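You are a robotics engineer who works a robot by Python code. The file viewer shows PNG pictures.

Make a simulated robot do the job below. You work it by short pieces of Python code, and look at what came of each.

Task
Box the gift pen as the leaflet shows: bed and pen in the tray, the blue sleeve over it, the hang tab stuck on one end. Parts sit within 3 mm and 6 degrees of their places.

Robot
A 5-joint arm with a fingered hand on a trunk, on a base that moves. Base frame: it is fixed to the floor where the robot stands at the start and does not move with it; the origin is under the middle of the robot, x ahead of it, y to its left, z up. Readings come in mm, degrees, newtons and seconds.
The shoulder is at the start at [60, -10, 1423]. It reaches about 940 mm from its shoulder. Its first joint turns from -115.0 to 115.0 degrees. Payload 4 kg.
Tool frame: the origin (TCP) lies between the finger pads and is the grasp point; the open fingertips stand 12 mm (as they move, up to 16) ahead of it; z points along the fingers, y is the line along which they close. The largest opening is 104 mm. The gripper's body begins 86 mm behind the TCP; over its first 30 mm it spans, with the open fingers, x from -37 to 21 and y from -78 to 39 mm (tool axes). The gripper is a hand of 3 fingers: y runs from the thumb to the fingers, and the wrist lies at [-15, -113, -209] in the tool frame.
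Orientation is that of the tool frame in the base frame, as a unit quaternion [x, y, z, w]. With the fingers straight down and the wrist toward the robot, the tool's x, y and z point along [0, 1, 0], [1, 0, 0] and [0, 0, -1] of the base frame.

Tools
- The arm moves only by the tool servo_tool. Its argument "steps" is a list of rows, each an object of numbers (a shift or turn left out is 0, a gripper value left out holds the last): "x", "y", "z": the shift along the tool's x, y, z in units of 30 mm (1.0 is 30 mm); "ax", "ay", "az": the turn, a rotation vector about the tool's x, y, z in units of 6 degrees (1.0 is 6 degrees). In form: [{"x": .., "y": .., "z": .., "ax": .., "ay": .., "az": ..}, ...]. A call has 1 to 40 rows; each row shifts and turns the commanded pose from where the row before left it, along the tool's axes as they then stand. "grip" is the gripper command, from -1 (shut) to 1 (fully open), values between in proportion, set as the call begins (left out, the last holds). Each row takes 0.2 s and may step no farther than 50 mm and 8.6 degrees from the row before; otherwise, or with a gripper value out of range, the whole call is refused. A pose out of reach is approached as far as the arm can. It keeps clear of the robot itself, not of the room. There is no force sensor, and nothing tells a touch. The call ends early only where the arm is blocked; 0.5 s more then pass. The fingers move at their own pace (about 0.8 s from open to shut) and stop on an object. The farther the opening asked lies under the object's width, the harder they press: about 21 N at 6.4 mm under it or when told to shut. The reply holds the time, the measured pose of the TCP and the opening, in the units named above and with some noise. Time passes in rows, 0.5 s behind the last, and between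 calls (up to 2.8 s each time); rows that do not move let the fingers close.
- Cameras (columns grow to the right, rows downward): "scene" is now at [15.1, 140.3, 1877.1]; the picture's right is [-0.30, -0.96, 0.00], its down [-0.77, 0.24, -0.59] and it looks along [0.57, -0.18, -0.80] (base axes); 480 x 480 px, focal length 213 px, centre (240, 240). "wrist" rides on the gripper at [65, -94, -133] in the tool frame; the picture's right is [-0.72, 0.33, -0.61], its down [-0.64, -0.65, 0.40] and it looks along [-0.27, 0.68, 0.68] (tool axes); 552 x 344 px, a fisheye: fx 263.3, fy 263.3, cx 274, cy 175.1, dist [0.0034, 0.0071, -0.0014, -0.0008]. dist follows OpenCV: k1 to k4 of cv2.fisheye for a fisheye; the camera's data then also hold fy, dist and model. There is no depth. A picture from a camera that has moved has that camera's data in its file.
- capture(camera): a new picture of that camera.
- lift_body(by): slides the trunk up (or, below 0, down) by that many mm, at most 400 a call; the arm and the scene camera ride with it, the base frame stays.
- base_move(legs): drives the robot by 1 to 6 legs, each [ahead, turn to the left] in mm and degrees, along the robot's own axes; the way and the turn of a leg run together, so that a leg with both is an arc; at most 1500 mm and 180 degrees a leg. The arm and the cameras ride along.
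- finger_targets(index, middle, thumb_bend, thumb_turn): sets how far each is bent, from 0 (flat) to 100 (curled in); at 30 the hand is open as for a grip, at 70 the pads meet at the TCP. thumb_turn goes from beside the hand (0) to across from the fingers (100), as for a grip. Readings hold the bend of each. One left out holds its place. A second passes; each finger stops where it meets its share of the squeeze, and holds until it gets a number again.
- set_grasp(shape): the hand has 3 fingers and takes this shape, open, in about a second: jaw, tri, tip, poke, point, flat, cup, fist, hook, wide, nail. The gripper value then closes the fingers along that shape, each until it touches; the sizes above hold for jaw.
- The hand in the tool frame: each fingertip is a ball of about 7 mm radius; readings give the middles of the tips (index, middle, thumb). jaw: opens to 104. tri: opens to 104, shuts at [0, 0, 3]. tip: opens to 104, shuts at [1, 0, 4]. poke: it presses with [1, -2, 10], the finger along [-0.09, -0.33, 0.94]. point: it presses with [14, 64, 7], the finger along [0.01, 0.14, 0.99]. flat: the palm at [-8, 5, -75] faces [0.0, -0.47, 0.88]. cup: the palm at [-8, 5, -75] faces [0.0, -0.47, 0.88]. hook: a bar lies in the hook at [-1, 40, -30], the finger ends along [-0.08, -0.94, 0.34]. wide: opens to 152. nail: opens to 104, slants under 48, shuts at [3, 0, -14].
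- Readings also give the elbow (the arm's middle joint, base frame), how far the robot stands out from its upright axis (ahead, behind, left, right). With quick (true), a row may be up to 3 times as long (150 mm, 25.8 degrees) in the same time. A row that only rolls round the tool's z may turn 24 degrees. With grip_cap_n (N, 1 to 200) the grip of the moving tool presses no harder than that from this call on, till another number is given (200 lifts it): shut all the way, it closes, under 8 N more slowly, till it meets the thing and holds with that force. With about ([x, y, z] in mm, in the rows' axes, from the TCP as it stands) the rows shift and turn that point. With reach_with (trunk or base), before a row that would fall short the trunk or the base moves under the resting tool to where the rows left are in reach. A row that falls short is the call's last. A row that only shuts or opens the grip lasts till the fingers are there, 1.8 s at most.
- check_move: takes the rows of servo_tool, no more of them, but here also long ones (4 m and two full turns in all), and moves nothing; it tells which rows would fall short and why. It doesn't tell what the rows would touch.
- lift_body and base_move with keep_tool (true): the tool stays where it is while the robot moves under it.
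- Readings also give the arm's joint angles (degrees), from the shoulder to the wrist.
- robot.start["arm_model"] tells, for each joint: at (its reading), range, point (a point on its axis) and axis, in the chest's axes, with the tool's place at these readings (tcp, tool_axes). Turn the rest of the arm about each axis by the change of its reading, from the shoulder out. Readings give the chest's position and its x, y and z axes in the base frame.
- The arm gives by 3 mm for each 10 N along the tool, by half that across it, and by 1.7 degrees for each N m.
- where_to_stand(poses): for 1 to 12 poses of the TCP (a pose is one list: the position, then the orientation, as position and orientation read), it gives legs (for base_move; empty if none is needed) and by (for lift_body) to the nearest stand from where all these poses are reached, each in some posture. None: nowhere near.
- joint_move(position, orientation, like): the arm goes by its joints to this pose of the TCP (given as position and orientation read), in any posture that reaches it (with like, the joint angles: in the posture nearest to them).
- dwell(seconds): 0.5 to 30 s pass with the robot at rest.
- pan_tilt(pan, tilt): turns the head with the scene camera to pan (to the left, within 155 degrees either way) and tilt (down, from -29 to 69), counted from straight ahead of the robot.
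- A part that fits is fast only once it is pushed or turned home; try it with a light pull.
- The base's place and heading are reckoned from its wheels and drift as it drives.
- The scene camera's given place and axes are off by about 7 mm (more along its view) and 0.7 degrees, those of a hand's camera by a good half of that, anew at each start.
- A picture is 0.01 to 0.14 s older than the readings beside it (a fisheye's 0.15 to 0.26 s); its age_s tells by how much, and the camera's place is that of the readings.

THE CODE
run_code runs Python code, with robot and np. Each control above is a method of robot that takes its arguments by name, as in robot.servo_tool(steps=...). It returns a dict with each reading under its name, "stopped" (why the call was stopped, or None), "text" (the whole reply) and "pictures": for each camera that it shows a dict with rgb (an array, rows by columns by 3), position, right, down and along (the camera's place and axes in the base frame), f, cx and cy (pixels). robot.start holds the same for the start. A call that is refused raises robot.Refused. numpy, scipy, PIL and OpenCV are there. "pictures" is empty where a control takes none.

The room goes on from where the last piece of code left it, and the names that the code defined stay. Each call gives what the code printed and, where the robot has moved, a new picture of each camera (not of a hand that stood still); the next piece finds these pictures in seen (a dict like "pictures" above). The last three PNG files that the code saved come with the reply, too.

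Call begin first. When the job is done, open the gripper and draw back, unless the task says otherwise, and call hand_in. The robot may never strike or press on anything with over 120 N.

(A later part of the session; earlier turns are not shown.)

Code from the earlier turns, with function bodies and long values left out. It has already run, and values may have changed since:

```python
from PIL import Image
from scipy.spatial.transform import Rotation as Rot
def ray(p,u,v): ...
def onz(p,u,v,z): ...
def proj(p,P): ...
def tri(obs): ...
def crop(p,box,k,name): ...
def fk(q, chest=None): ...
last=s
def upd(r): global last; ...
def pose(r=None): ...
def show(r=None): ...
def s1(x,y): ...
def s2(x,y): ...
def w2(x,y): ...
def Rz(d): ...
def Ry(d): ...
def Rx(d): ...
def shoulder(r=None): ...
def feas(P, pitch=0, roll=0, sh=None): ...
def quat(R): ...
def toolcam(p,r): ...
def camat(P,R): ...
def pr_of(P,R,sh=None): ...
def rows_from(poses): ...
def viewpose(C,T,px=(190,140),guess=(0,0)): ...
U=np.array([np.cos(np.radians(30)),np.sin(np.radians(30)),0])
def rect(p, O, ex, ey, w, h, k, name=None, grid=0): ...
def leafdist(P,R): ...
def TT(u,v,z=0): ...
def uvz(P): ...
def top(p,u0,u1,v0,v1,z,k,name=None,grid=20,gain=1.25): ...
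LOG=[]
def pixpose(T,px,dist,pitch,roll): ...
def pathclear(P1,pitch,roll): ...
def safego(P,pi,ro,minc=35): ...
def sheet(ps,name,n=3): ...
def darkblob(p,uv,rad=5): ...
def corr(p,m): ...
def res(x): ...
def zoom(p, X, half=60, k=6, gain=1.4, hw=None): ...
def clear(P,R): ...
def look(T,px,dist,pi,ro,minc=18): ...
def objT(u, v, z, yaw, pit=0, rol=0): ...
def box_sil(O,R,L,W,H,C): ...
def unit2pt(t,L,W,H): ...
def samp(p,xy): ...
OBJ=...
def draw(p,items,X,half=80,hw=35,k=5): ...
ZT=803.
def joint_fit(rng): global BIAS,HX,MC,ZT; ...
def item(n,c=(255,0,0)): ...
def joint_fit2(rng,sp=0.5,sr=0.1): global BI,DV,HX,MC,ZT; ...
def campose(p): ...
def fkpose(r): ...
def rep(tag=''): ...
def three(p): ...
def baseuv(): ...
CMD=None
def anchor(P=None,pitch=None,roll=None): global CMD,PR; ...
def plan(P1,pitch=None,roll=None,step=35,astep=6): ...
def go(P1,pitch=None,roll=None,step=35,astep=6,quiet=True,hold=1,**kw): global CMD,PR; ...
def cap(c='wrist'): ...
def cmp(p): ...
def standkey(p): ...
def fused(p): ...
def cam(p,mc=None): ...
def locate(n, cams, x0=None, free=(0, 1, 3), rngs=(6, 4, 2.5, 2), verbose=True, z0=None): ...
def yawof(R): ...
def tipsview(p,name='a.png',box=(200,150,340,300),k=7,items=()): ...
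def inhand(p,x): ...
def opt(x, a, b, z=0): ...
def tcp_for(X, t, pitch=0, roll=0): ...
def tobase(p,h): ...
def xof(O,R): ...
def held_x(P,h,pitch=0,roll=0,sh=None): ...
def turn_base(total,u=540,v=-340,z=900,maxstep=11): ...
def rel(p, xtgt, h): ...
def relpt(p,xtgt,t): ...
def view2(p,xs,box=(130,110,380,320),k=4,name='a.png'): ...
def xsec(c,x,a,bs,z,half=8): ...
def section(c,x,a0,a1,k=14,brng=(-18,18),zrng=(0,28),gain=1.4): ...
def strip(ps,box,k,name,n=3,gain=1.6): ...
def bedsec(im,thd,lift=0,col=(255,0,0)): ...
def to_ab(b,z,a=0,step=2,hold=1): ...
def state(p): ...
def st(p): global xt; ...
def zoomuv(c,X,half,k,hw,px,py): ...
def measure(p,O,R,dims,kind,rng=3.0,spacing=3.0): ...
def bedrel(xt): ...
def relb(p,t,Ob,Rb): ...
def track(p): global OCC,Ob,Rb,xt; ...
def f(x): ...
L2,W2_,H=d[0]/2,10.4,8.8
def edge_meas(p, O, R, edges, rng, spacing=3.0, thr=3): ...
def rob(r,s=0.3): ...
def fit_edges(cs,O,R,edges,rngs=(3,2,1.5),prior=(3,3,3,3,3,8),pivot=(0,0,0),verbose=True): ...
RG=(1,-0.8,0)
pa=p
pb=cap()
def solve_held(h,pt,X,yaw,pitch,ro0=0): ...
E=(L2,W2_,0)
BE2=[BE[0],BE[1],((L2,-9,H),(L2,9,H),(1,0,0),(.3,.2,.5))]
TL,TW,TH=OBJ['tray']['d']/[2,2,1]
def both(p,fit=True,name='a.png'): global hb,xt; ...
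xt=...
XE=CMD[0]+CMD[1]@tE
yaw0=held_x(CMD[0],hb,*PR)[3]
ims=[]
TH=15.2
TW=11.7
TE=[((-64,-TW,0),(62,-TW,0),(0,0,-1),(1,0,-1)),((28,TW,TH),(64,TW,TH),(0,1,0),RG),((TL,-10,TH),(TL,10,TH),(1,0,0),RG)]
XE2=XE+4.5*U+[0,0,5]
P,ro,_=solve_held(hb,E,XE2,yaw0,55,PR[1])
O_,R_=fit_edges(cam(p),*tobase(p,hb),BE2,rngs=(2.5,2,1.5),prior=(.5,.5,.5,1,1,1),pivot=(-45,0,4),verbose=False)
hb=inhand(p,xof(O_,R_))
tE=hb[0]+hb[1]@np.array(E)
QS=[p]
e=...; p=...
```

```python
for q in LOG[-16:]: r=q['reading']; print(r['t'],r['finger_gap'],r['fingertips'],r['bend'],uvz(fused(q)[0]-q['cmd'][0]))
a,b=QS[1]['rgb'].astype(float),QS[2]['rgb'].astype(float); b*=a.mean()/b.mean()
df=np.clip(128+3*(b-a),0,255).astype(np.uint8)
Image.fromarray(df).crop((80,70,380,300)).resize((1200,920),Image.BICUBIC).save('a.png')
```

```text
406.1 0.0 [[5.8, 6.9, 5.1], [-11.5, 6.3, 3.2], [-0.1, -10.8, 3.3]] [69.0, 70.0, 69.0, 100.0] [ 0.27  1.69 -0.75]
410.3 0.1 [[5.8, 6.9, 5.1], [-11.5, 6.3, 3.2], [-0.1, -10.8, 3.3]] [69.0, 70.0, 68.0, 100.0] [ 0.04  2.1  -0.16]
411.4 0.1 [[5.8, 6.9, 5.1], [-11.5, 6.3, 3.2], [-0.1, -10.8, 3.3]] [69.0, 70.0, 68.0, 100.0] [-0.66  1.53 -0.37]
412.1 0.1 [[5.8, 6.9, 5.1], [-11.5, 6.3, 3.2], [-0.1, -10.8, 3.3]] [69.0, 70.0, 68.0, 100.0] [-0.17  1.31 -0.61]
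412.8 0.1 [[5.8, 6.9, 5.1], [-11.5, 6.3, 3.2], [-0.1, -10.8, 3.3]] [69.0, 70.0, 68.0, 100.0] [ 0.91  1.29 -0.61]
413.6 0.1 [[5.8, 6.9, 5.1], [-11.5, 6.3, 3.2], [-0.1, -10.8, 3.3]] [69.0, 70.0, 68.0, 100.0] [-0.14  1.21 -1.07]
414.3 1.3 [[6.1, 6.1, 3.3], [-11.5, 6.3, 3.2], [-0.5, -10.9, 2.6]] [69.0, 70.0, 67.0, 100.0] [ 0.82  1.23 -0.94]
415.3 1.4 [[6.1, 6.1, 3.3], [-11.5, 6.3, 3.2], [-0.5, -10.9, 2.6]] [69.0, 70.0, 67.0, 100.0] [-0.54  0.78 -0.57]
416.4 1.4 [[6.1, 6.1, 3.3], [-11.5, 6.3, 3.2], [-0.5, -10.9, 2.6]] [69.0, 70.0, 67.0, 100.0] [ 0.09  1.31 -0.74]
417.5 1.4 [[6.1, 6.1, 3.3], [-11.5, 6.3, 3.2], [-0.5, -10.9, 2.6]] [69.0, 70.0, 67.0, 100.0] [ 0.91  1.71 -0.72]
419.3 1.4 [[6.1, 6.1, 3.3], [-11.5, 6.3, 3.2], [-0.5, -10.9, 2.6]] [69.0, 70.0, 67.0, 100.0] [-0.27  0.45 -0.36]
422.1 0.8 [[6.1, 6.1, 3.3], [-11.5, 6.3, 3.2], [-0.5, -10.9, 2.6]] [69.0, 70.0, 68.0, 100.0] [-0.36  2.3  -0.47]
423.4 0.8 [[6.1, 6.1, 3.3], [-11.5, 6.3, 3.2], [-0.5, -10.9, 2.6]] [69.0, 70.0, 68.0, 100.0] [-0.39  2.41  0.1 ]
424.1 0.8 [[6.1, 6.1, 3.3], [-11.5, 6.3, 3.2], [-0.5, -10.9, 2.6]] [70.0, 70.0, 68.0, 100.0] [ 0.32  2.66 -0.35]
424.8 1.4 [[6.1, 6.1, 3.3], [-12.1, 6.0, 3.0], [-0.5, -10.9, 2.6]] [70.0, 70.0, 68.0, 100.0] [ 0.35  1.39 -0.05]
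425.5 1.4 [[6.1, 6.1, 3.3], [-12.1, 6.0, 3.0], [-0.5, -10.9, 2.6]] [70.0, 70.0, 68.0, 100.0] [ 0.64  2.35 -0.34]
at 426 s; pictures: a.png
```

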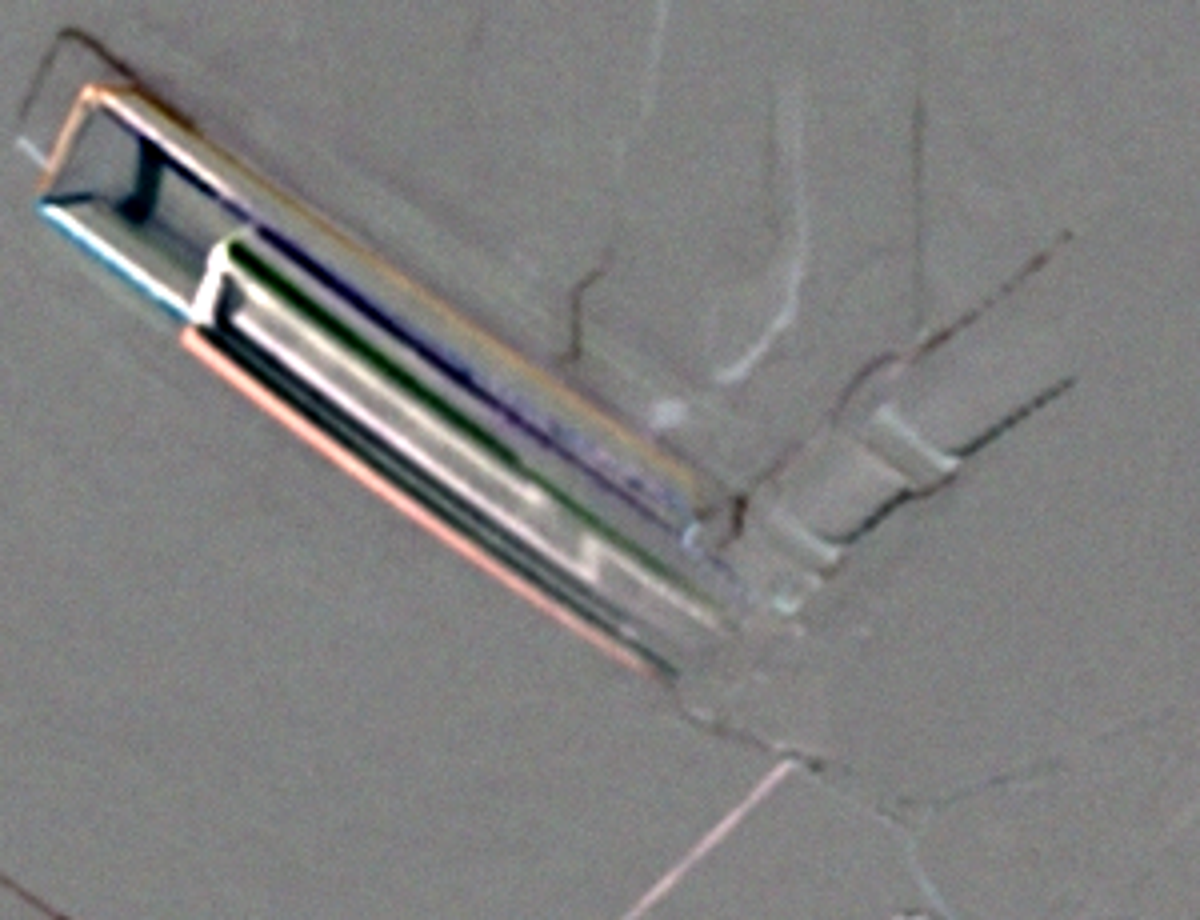

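```python
QS=[]
for du in (1.5,1.0):
    go(CMD[0]+du*U,step=1.5,hold=2); p=cap(); e=both(p); QS.append(p)
upd(robot.dwell(seconds=1.5)); p=cap(); e=both(p); QS.append(p)
strip(QS,(85,80,185,180),4,'b.png',3)
```

```text
tray [ 569.07 -349.51    0.09] near-left [ 23.79 -10.25  13.79] far-left [24.87  9.84 19.07] near at end [-65.87  -8.74  26.45] ang [  0.96   8.04 -14.85]
tray [ 569.17 -349.17   -0.02] near-left [23.44 -8.98 13.86] far-left [24.56 11.11 19.16] near at end [-66.21  -7.35  26.5 ] ang [  1.04   8.02 -14.91]
tray [ 569.34 -349.15    0.03] near-left [23.45 -9.17 13.83] far-left [24.54 10.91 19.13] near at end [-66.21  -7.62  26.45] ang [  0.99   8.01 -14.92]
at 428 s; pictures: scene, wrist, a.png, b.png
```

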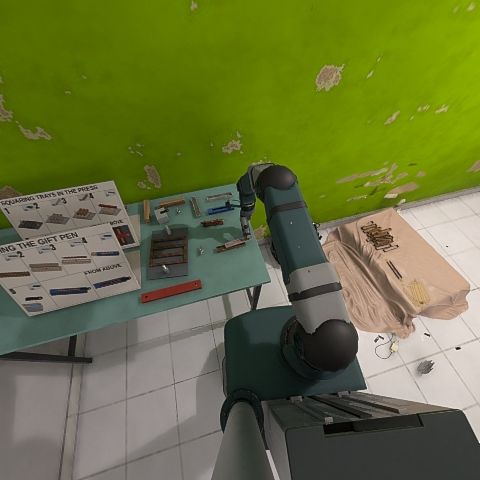

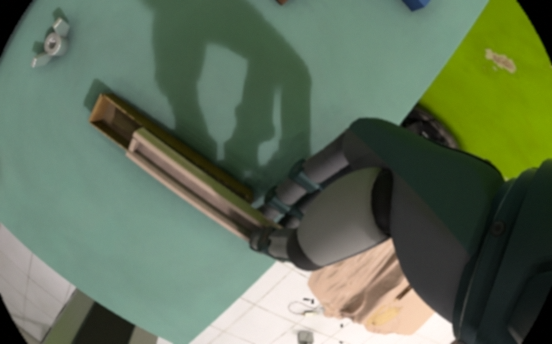

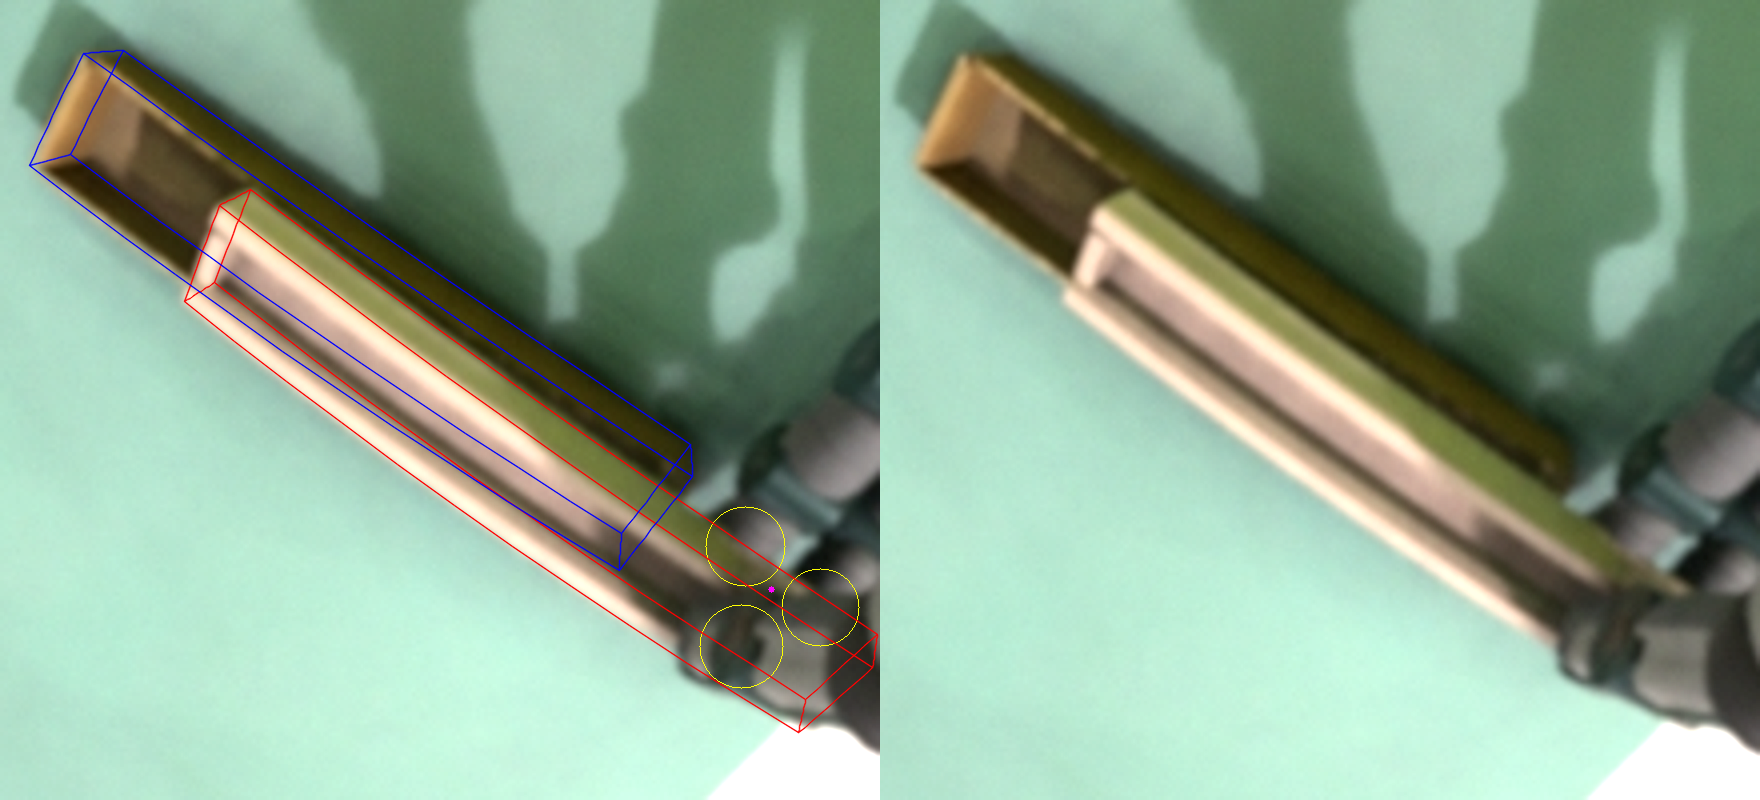

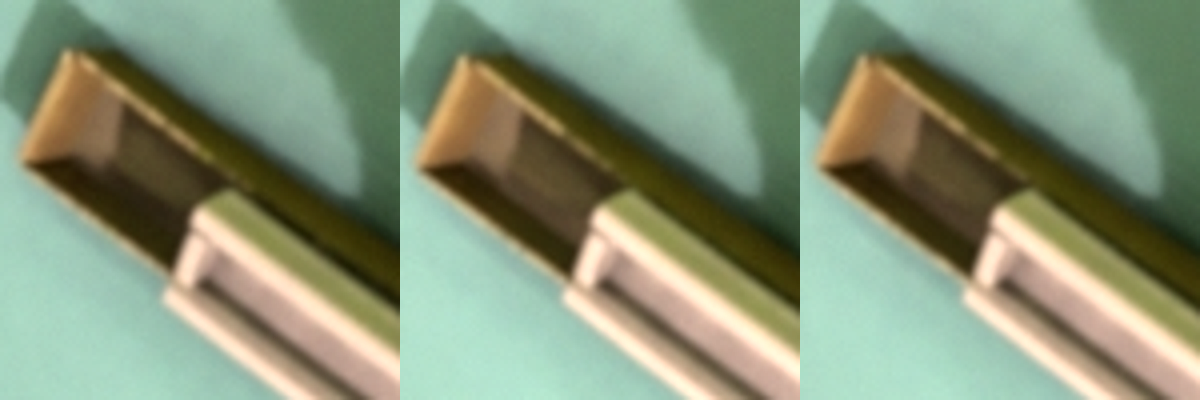

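```python
O_,R_=fit_edges(cam(p),*tobase(p,hb),BE2,rngs=(2.5,2,1.5),prior=(.5,.5,.5,1,1,1),pivot=(-45,0,4),verbose=False); hb=inhand(p,xof(O_,R_)); tE=hb[0]+hb[1]@np.array(E)
go(CMD[0]+0.8*U+[0,0,-3.2],step=1.5,hold=2); p=cap(); e=both(p); QS=[p]
for i in range(3):
    go(CMD[0]-1.2*U,step=1.5,hold=2); p=cap(); e=both(p); QS.append(p)
strip(QS,(85,80,185,180),4,'b.png',4)
```

```text
tray [ 569.24 -349.03   -0.12] near-left [24.4  -8.97 15.4 ] far-left [25.46 11.15 20.54] near at end [-65.61  -6.7   25.07] ang [  1.45   6.13 -14.38]
tray [ 569.23 -349.41   -0.06] near-left [24.29 -7.03 11.66] far-left [25.   13.08 16.89] near at end [-65.42  -7.09  23.98] ang [ -0.04   7.82 -14.72]
tray [ 569.35 -348.9     0.  ] near-left [23.31 -7.34 10.77] far-left [23.88 12.77 16.03] near at end [-66.3   -8.21  23.84] ang [ -0.56   8.3  -14.82]
tray [ 569.18 -349.     -0.1 ] near-left [23.78 -8.17 10.46] far-left [24.37 11.94 15.74] near at end [-65.82  -8.98  23.56] ang [ -0.51   8.32 -14.86]
at 432 s; pictures: scene, wrist, a.png, b.png
```

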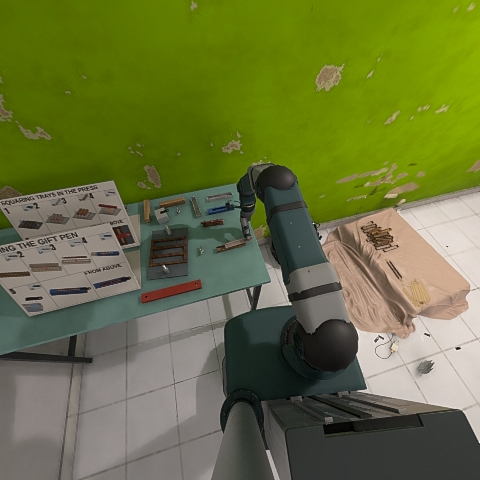

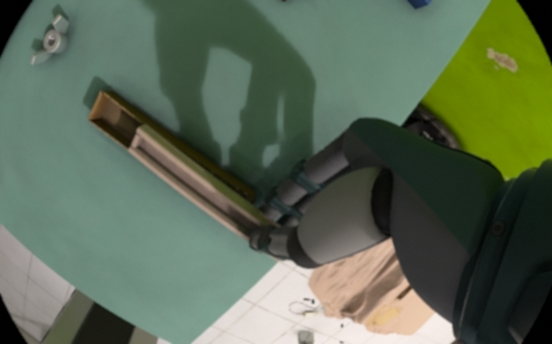

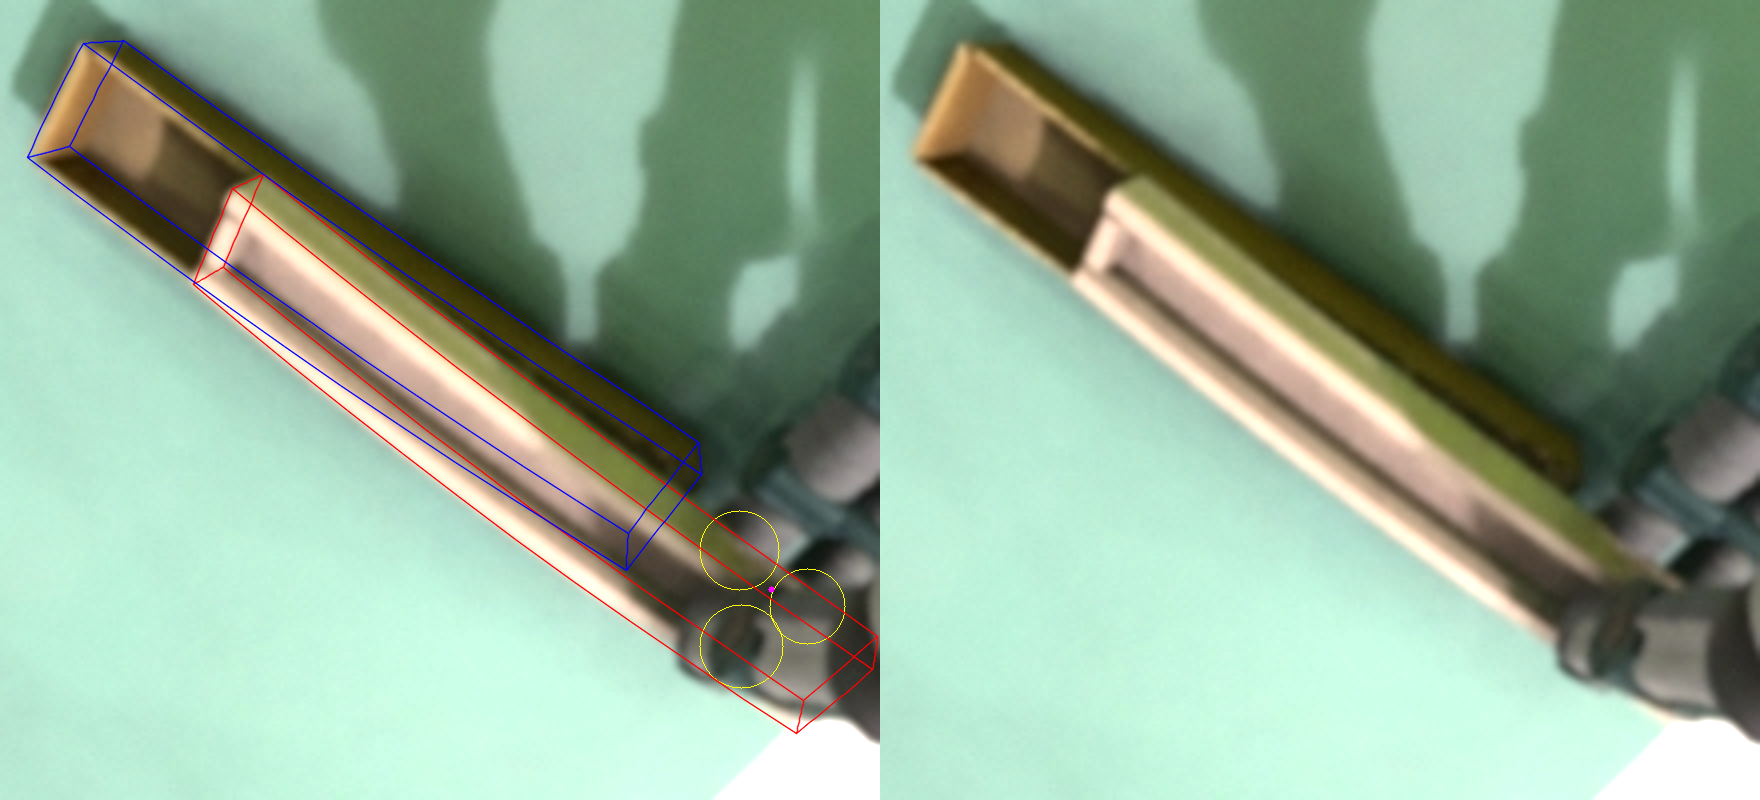

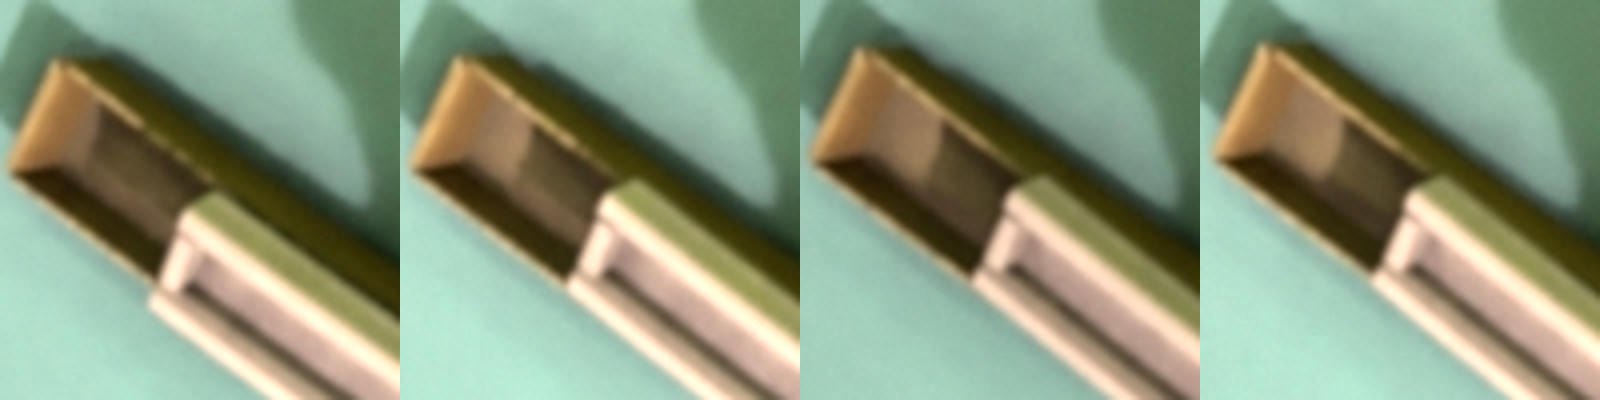

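```python
O_,R_=fit_edges(cam(p),*tobase(p,hb),BE2,rngs=(2.5,2,1.5),prior=(.5,.5,.5,1,1,1),pivot=(-45,0,4),verbose=False); hb=inhand(p,xof(O_,R_)); tE=hb[0]+hb[1]@np.array(E)
XE=CMD[0]+CMD[1]@tE; yaw0=held_x(CMD[0],hb,*PR)[3]+0.3
QS=[]
for pi,du,dz in [(55,1.6,0),(60,2.3,0.3),(65,2.6,0.3)]:
    P,ro,_=solve_held(hb,E,XE-du*U+[0,0,dz],yaw0,pi,PR[1]); go(P,pi,ro,astep=1.5,step=2,hold=2); p=cap(); e=both(p); QS.append(p)
strip(QS,(85,80,185,180),4,'b.png',3)
```

```text
tray [ 569.12 -348.79    0.26] near-left [23.91 -9.43 11.22] far-left [24.5  10.69 16.46] near at end [-65.75 -10.12  23.89] ang [ -0.44   8.04 -14.74]
tray [ 568.13 -348.89    0.15] near-left [23.53 -9.13 11.32] far-left [23.78 11.37 14.79] near at end [-66.11 -10.19  24.15] ang [-0.67  8.15 -9.71]
tray [ 567.82 -349.39    0.09] near-left [ 23.45 -10.67  10.98] far-left [23.67 10.05 12.78] near at end [-66.19 -10.83  23.81] ang [-0.11  8.15 -5.04]
at 435 s; pictures: scene, wrist, a.png, b.png
```

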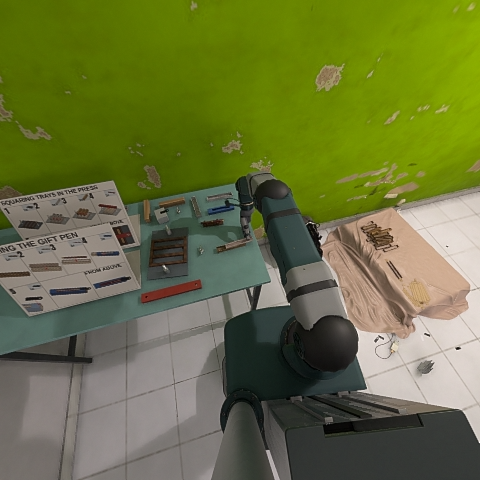

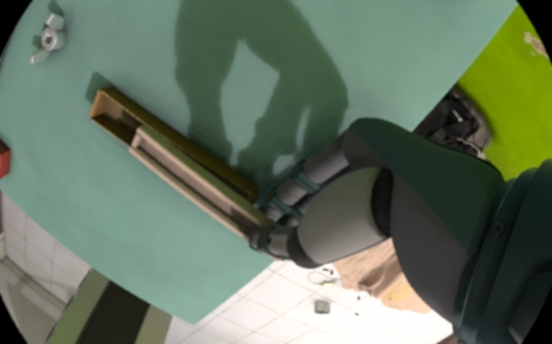

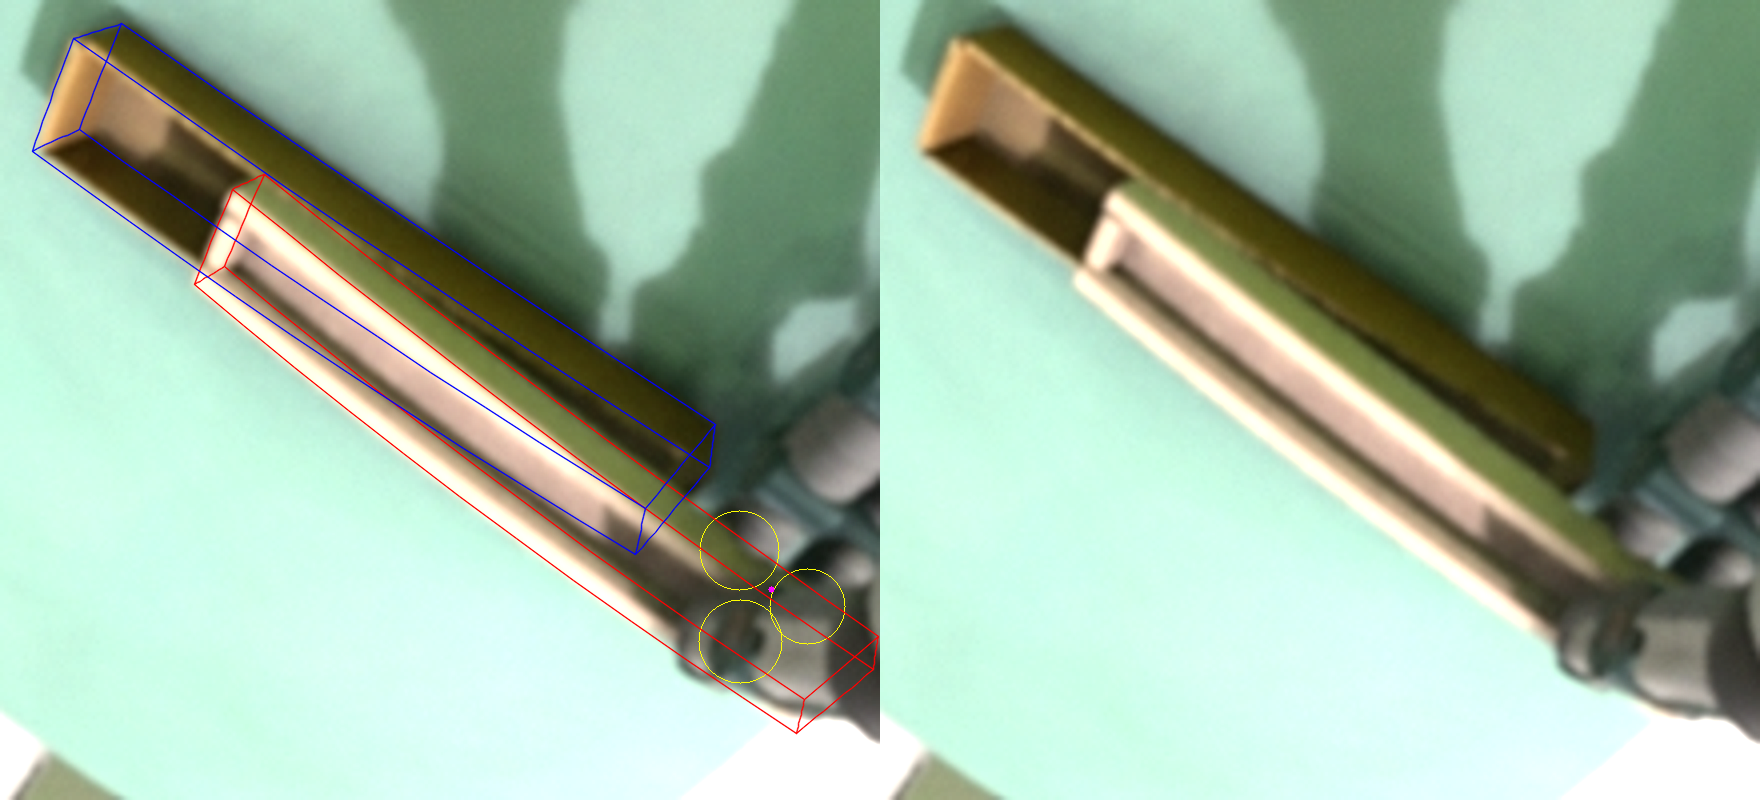

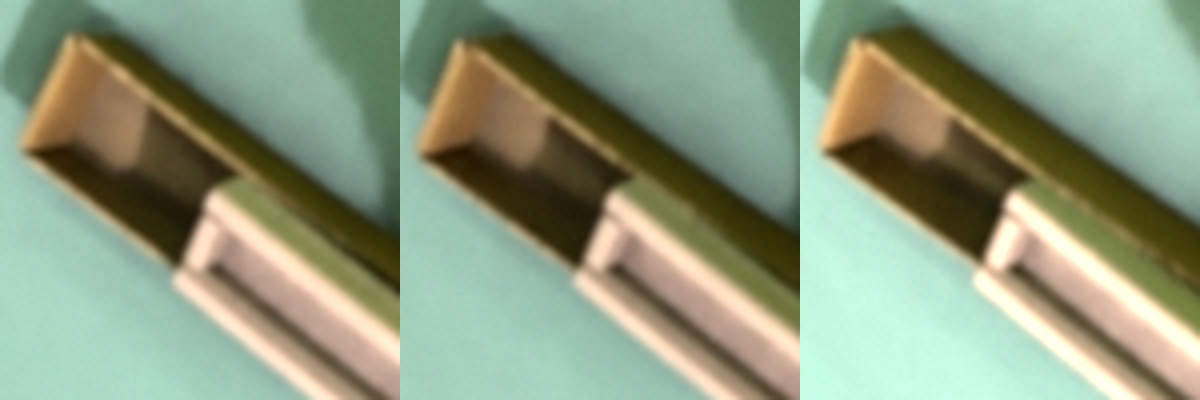

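```python
QS=[]
for pi,du,dz in [(69.5,2.5,0),(69.5,2.5,-3.5),(69.5,2.5,-7)]:
    P,ro,_=solve_held(hb,E,XE-du*U+[0,0,dz],yaw0,pi,PR[1]); go(P,pi,ro,astep=1.5,step=1.2,hold=2); p=cap(); e=both(p); QS.append(p); print(uvz(fused(p)[0]),fused(p)[0][2]-CMD[0][2])
strip(QS,(85,80,185,180),4,'b.png',3)
```

```text
tray [ 569.03 -349.25   -0.32] near-left [23.7  -8.58  7.43] far-left [23.49 12.21  8.15] near at end [-65.28 -10.05  24.2 ] ang [-0.95 10.67 -2.01]
[ 574.89 -432.7   828.57] 1.9013549785684063
!! off by [2.49 2.34 3.58]
tray [ 569.84 -348.64   -0.7 ] near-left [24.39 -8.16  8.91] far-left [24.23 12.63  9.41] near at end [-65.02  -9.19  23.28] ang [-0.66  9.13 -1.39]
[ 575.46 -432.3   827.42] 4.208323088958309
!! off by [2.98 3.79 5.9 ]
tray [ 570.73 -347.88   -0.8 ] near-left [24.28 -7.42  6.04] far-left [23.89 13.36  6.94] near at end [-64.89  -9.78  21.69] ang [-1.52  9.95 -2.51]
[ 576.25 -431.59  825.65] 5.9507193628792265
at 439 s; pictures: scene, wrist, a.png, b.png
```

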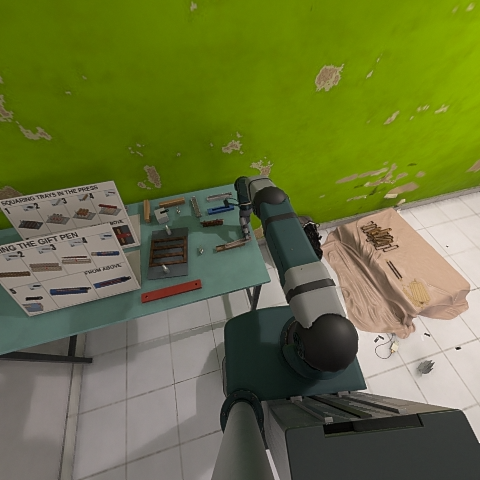

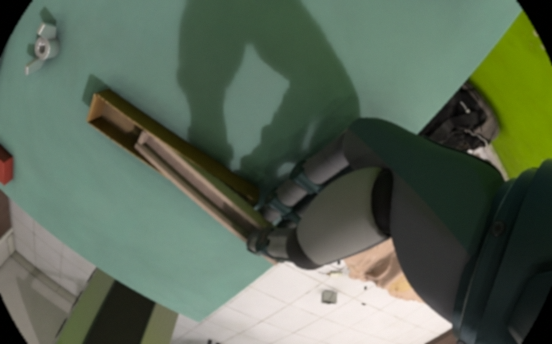

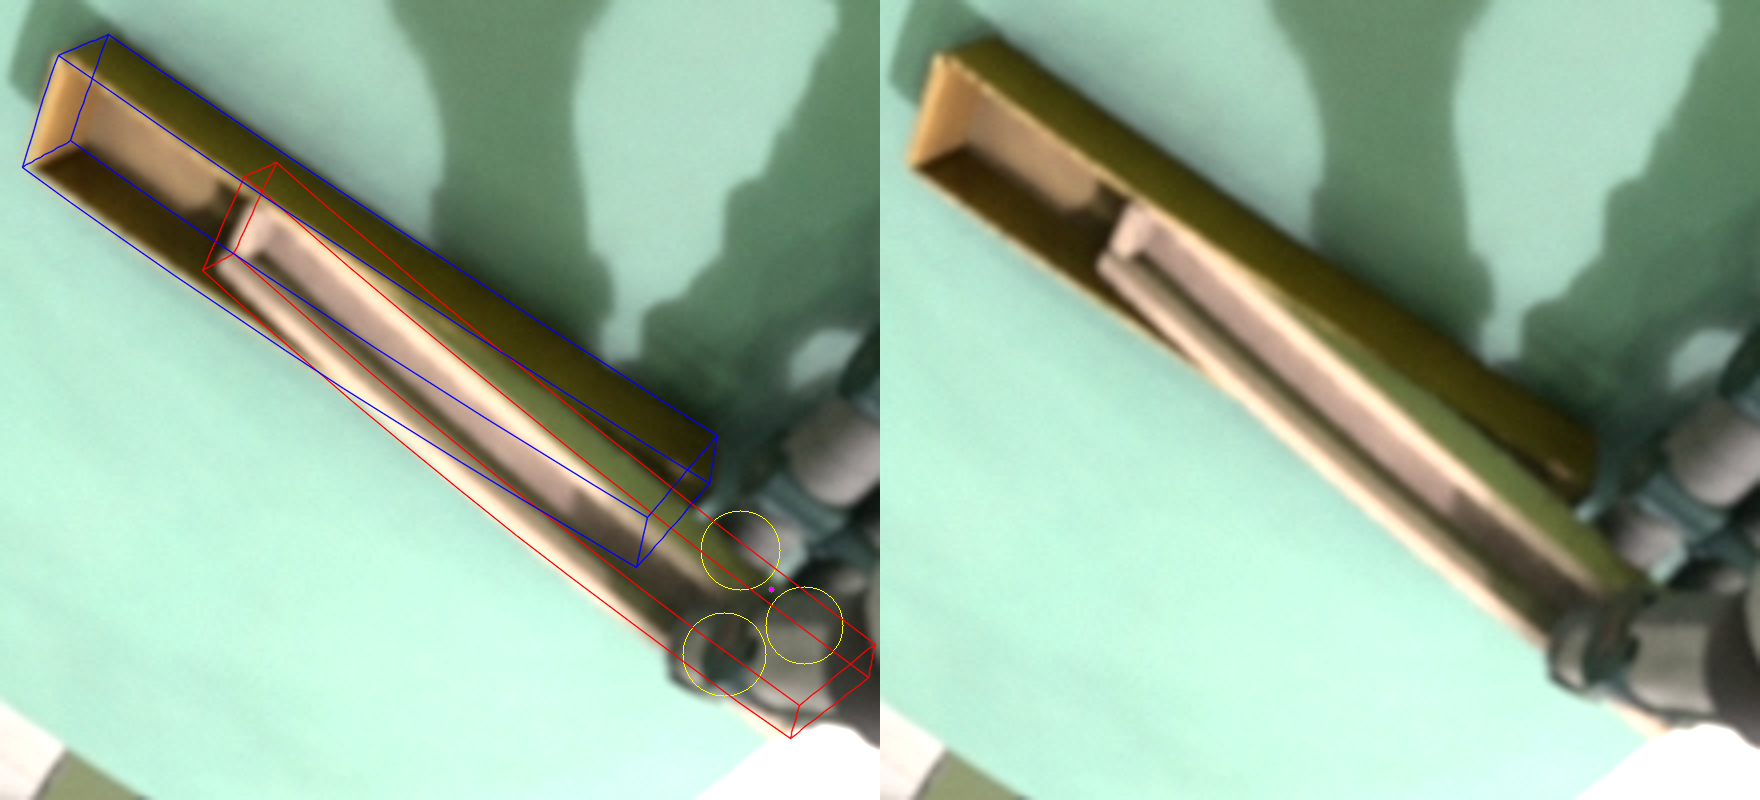

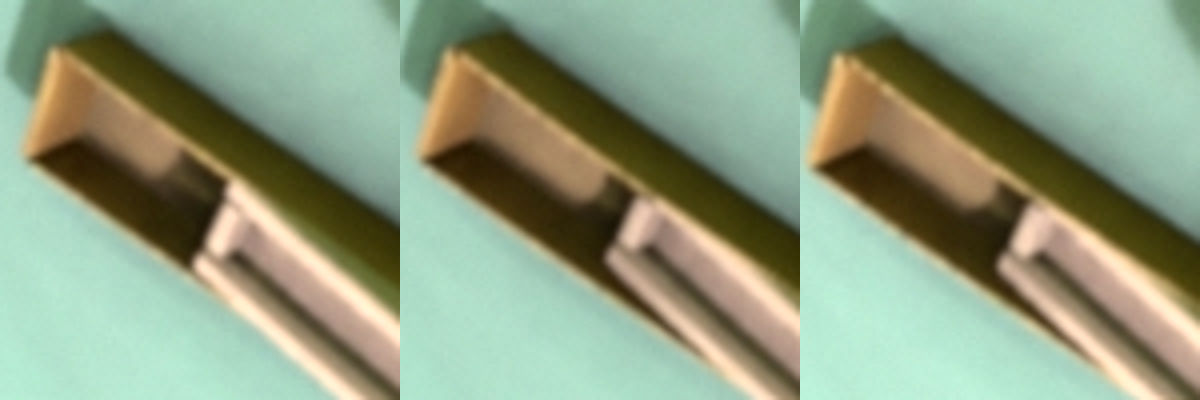

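```python
P,R=pose()
print(uvz(P),uvz(CMD[0]))
Pn=CMD[0]+np.array([0,0,7.0])
go(Pn,step=3,hold=3)
P,R=pose()
print(uvz(P),uvz(CMD[0]))
p=cap('wrist'); s=cap('scene')
from PIL import Image
Image.fromarray(p['rgb']).resize((1104,688),Image.LANCZOS).save('a.png')
top(cam(s),480,680,-480,-240,ZT+10,4,'b.png')
print(last['fingertips'])
```

```text
[ 576.31 -431.8   825.6 ] [ 573.32 -435.6   819.7 ]
!! off by [1.58 4.37 0.6 ]
[ 574.91 -431.23  827.3 ] [ 573.32 -435.6   826.7 ]
Traceback (most recent call last):
  File "code97", line 10, in <module>
    top(cam(s),480,680,-480,-240,ZT+10,4,'b.png')
        ~~~^^^
  File "code28", line 16, in cam
    q=camat(*fused(p)); q['rgb']=p['rgb']; return corr(q,MC if mc is None else mc)
             ~~~~~^^^
  File "code28", line 4, in fused
    t=three(p); key=standkey(p)
  File "code25", line 3, in three
    return [pose(p['reading']),campose(p),fkpose(p['reading'])]
                 ~^^^^^^^^^^^
KeyError: 'reading'
at 440 s; pictures: scene, wrist, a.png
```

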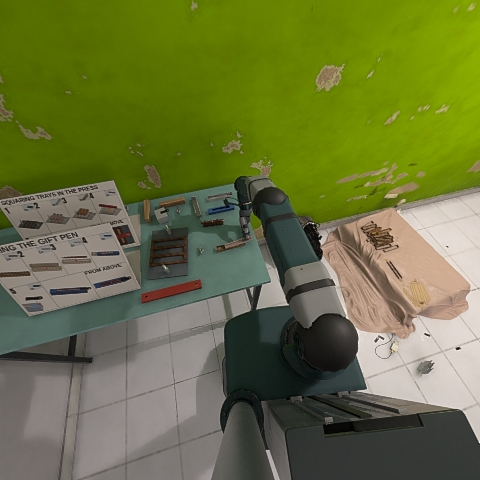

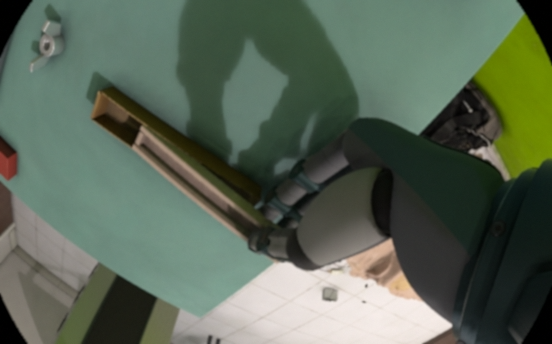

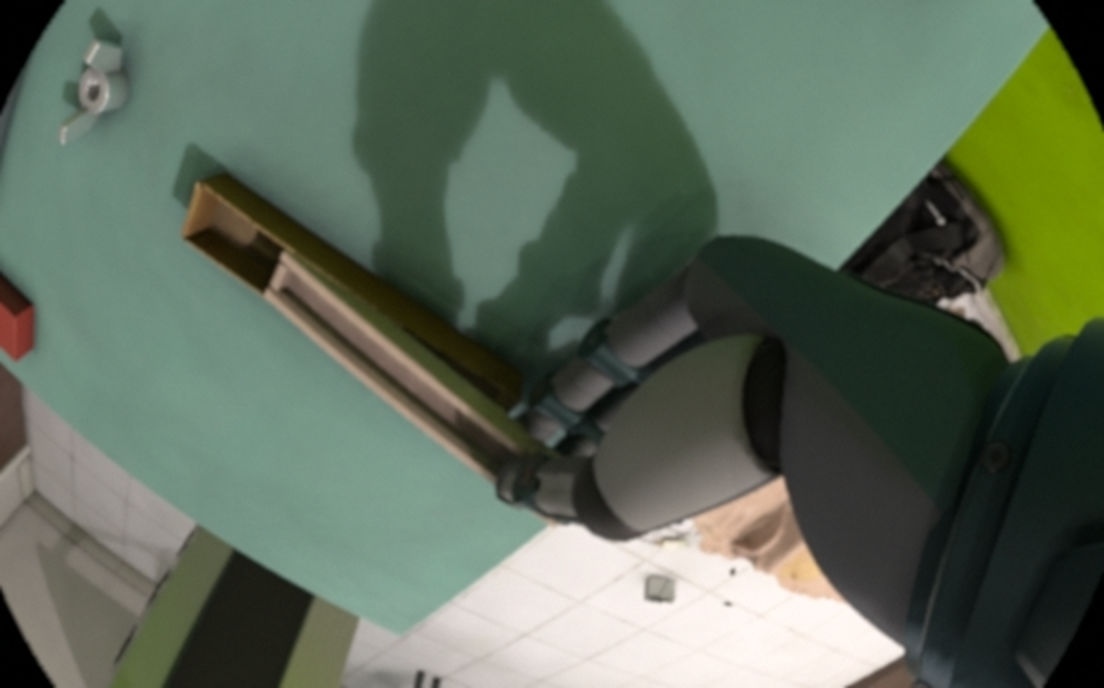

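```python
go(CMD[0]+np.array([0,0,2.5]),step=3,hold=3)
P,R=pose()
print(uvz(P),uvz(CMD[0]))
p=cap('wrist')
print(both(p))
print(last['fingertips'])
```

```text
[ 573.74 -432.05  828.2 ] [ 573.32 -435.6   829.2 ]
tray [ 569.12 -348.22   -0.05] near-left [ 23.85 -11.02  11.18] far-left [23.86  9.78 11.66] near at end [-65.56 -11.33  25.55] ang [-0.2   9.13 -1.33]
[ 23.85 -11.02  11.18]
[[6.4, 5.0, 3.8], [-10.9, 5.1, 4.9], [0.7, -12.0, 3.0]]
at 441 s; pictures: scene, wrist, a.png
```

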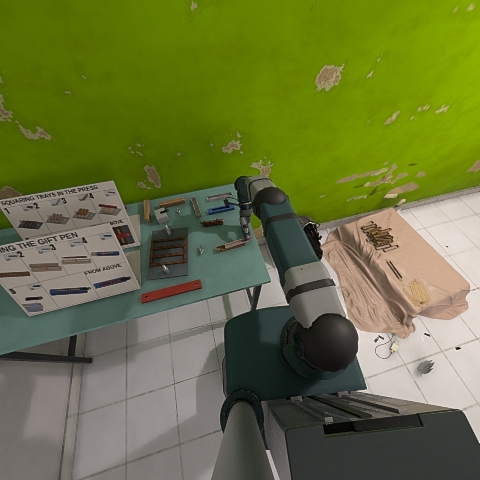

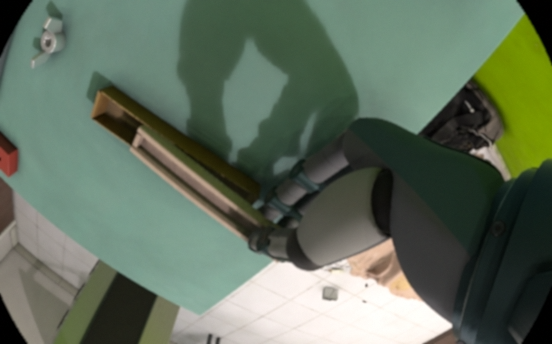

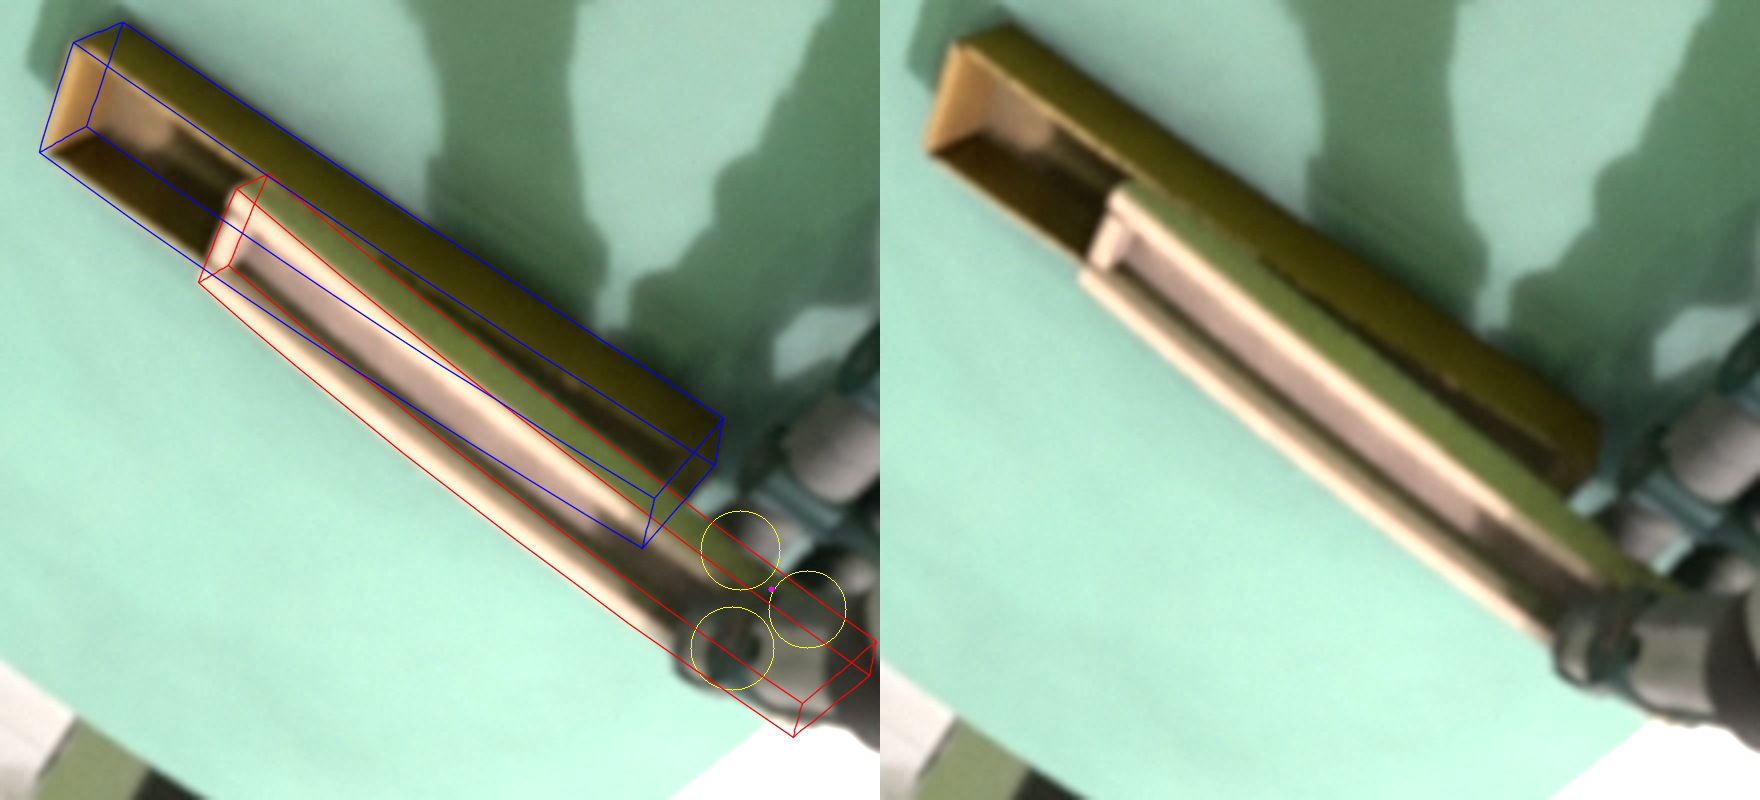

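```python
c=cam(p); O_,R_=tobase(p,hb)
O_,R_=fit_edges(c,O_,R_,BE2,rngs=(2.5,2,1.5),prior=(.5,.5,.5,1,1,1),pivot=(-45,0,4),verbose=False)
x_=xof(O_,R_); print(x_); h2=inhand(p,x_); print(h2)
P,R=pose()
for pit in (69.5,66,62):
  for ro in (5.2,8,11,14):
    print(pit,ro,held_x(P,h2,pit,ro))
```

```text
[ 568.23 -388.11  821.51   -0.25    9.13   -1.33]
(array([43.24,  0.58, 13.46]), array([[ 0.99, -0.14,  0.11],
       [ 0.06, -0.32, -0.94],
       [ 0.16,  0.94, -0.31]]))
69.5 5.2 [ 567.19 -387.85  820.82   -0.02    9.07   -1.24]
69.5 8 [ 569.15 -387.81  819.67   -2.57   10.58   -1.19]
69.5 11 [ 571.24 -387.9   818.43   -5.3    12.19   -1.2 ]
69.5 14 [ 573.31 -388.12  817.2    -8.05   13.8    -1.28]
66 5.2 [ 567.65 -387.88  820.28   -0.59    9.25   -4.78]
66 8 [ 569.68 -387.84  819.24   -3.22   10.61   -4.75]
66 11 [ 571.84 -387.94  818.13   -6.06   12.07   -4.77]
66 14 [ 573.99 -388.17  817.01   -8.9    13.52   -4.87]
62 5.2 [ 568.22 -387.91  819.7    -1.24    9.42   -8.83]
62 8 [ 570.32 -387.88  818.79   -3.97   10.6    -8.82]
62 11 [ 572.56 -387.98  817.82   -6.9    11.87   -8.86]
62 14 [ 574.78 -388.22  816.85   -9.84   13.13   -8.96]
at 441 s; pictures: none, as the robot has not moved
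```

```python
print(last['bend'],last['fingertips'])
upd(robot.finger_targets(index=67.5))
print(last['bend'],last['fingertips'],uvz(pose()[0]))
p=cap('wrist')
def bedtray(p,x0,name='a.png',box=(80,80,300,280),k=4,rngs=(6,4,2.5,2),prior=(2,2,3,2,5,3),pivot=(-45,0,4)):
    global xt
    c=cam(p)
    O_,R_=fit_edges(c,*objT(*x0),BE2,rngs=rngs,prior=prior,pivot=pivot,verbose=False)
    Ot,Rt=fit_edges(c,*objT(*xt),TE,rngs=(5,3,2),prior=(10,10,.01,5,.01,.01),verbose=False); xt=xof(Ot,Rt); xt[2]=ZT; xt[4:]=0
    f=lambda q:(Rt.T@(O_+R_@np.array(q)-Ot))*[1,-1,1]
    print('tray',xt[[0,1,3]],'near-left',f((L2,W2_,0)),'far-left',f((L2,-W2_,0)),'near at end',f((-26,W2_,0)),'ang',Rot.from_matrix(Rt.T@R_).as_euler('ZYX',degrees=True))
    if name: view2(p,[(O_,R_,[2*L2,2*W2_,H],(255,0,0)),(Ot,Rt,OBJ['tray']['d'],(0,0,255))],box=box,k=k,name=name)
    return xof(O_,R_)
xb=bedtray(p,x_+np.array([0,0,-4,0,4,0]))
print(xb)
```

```text
[70.0, 71.0, 68.0, 100.0] [[6.4, 5.0, 3.8], [-10.9, 5.1, 4.9], [0.7, -12.0, 3.0]]
[68.0, 71.0, 68.0, 100.0] [[6.7, 9.1, 3.4], [-11.0, 4.2, 3.4], [0.9, -10.9, 2.9]] [ 573.74 -432.05  828.2 ]
tray [ 569.49 -348.2    -0.14] near-left [ 21.46 -10.48  -0.73] far-left [21.33 10.31 -0.24] near at end [-66.1  -11.57  22.36] ang [-0.71 14.77 -1.4 ]
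[ 568.52 -389.22  815.82   -0.86   14.77   -1.4 ]
at 442 s; pictures: scene, wrist, a.png
```

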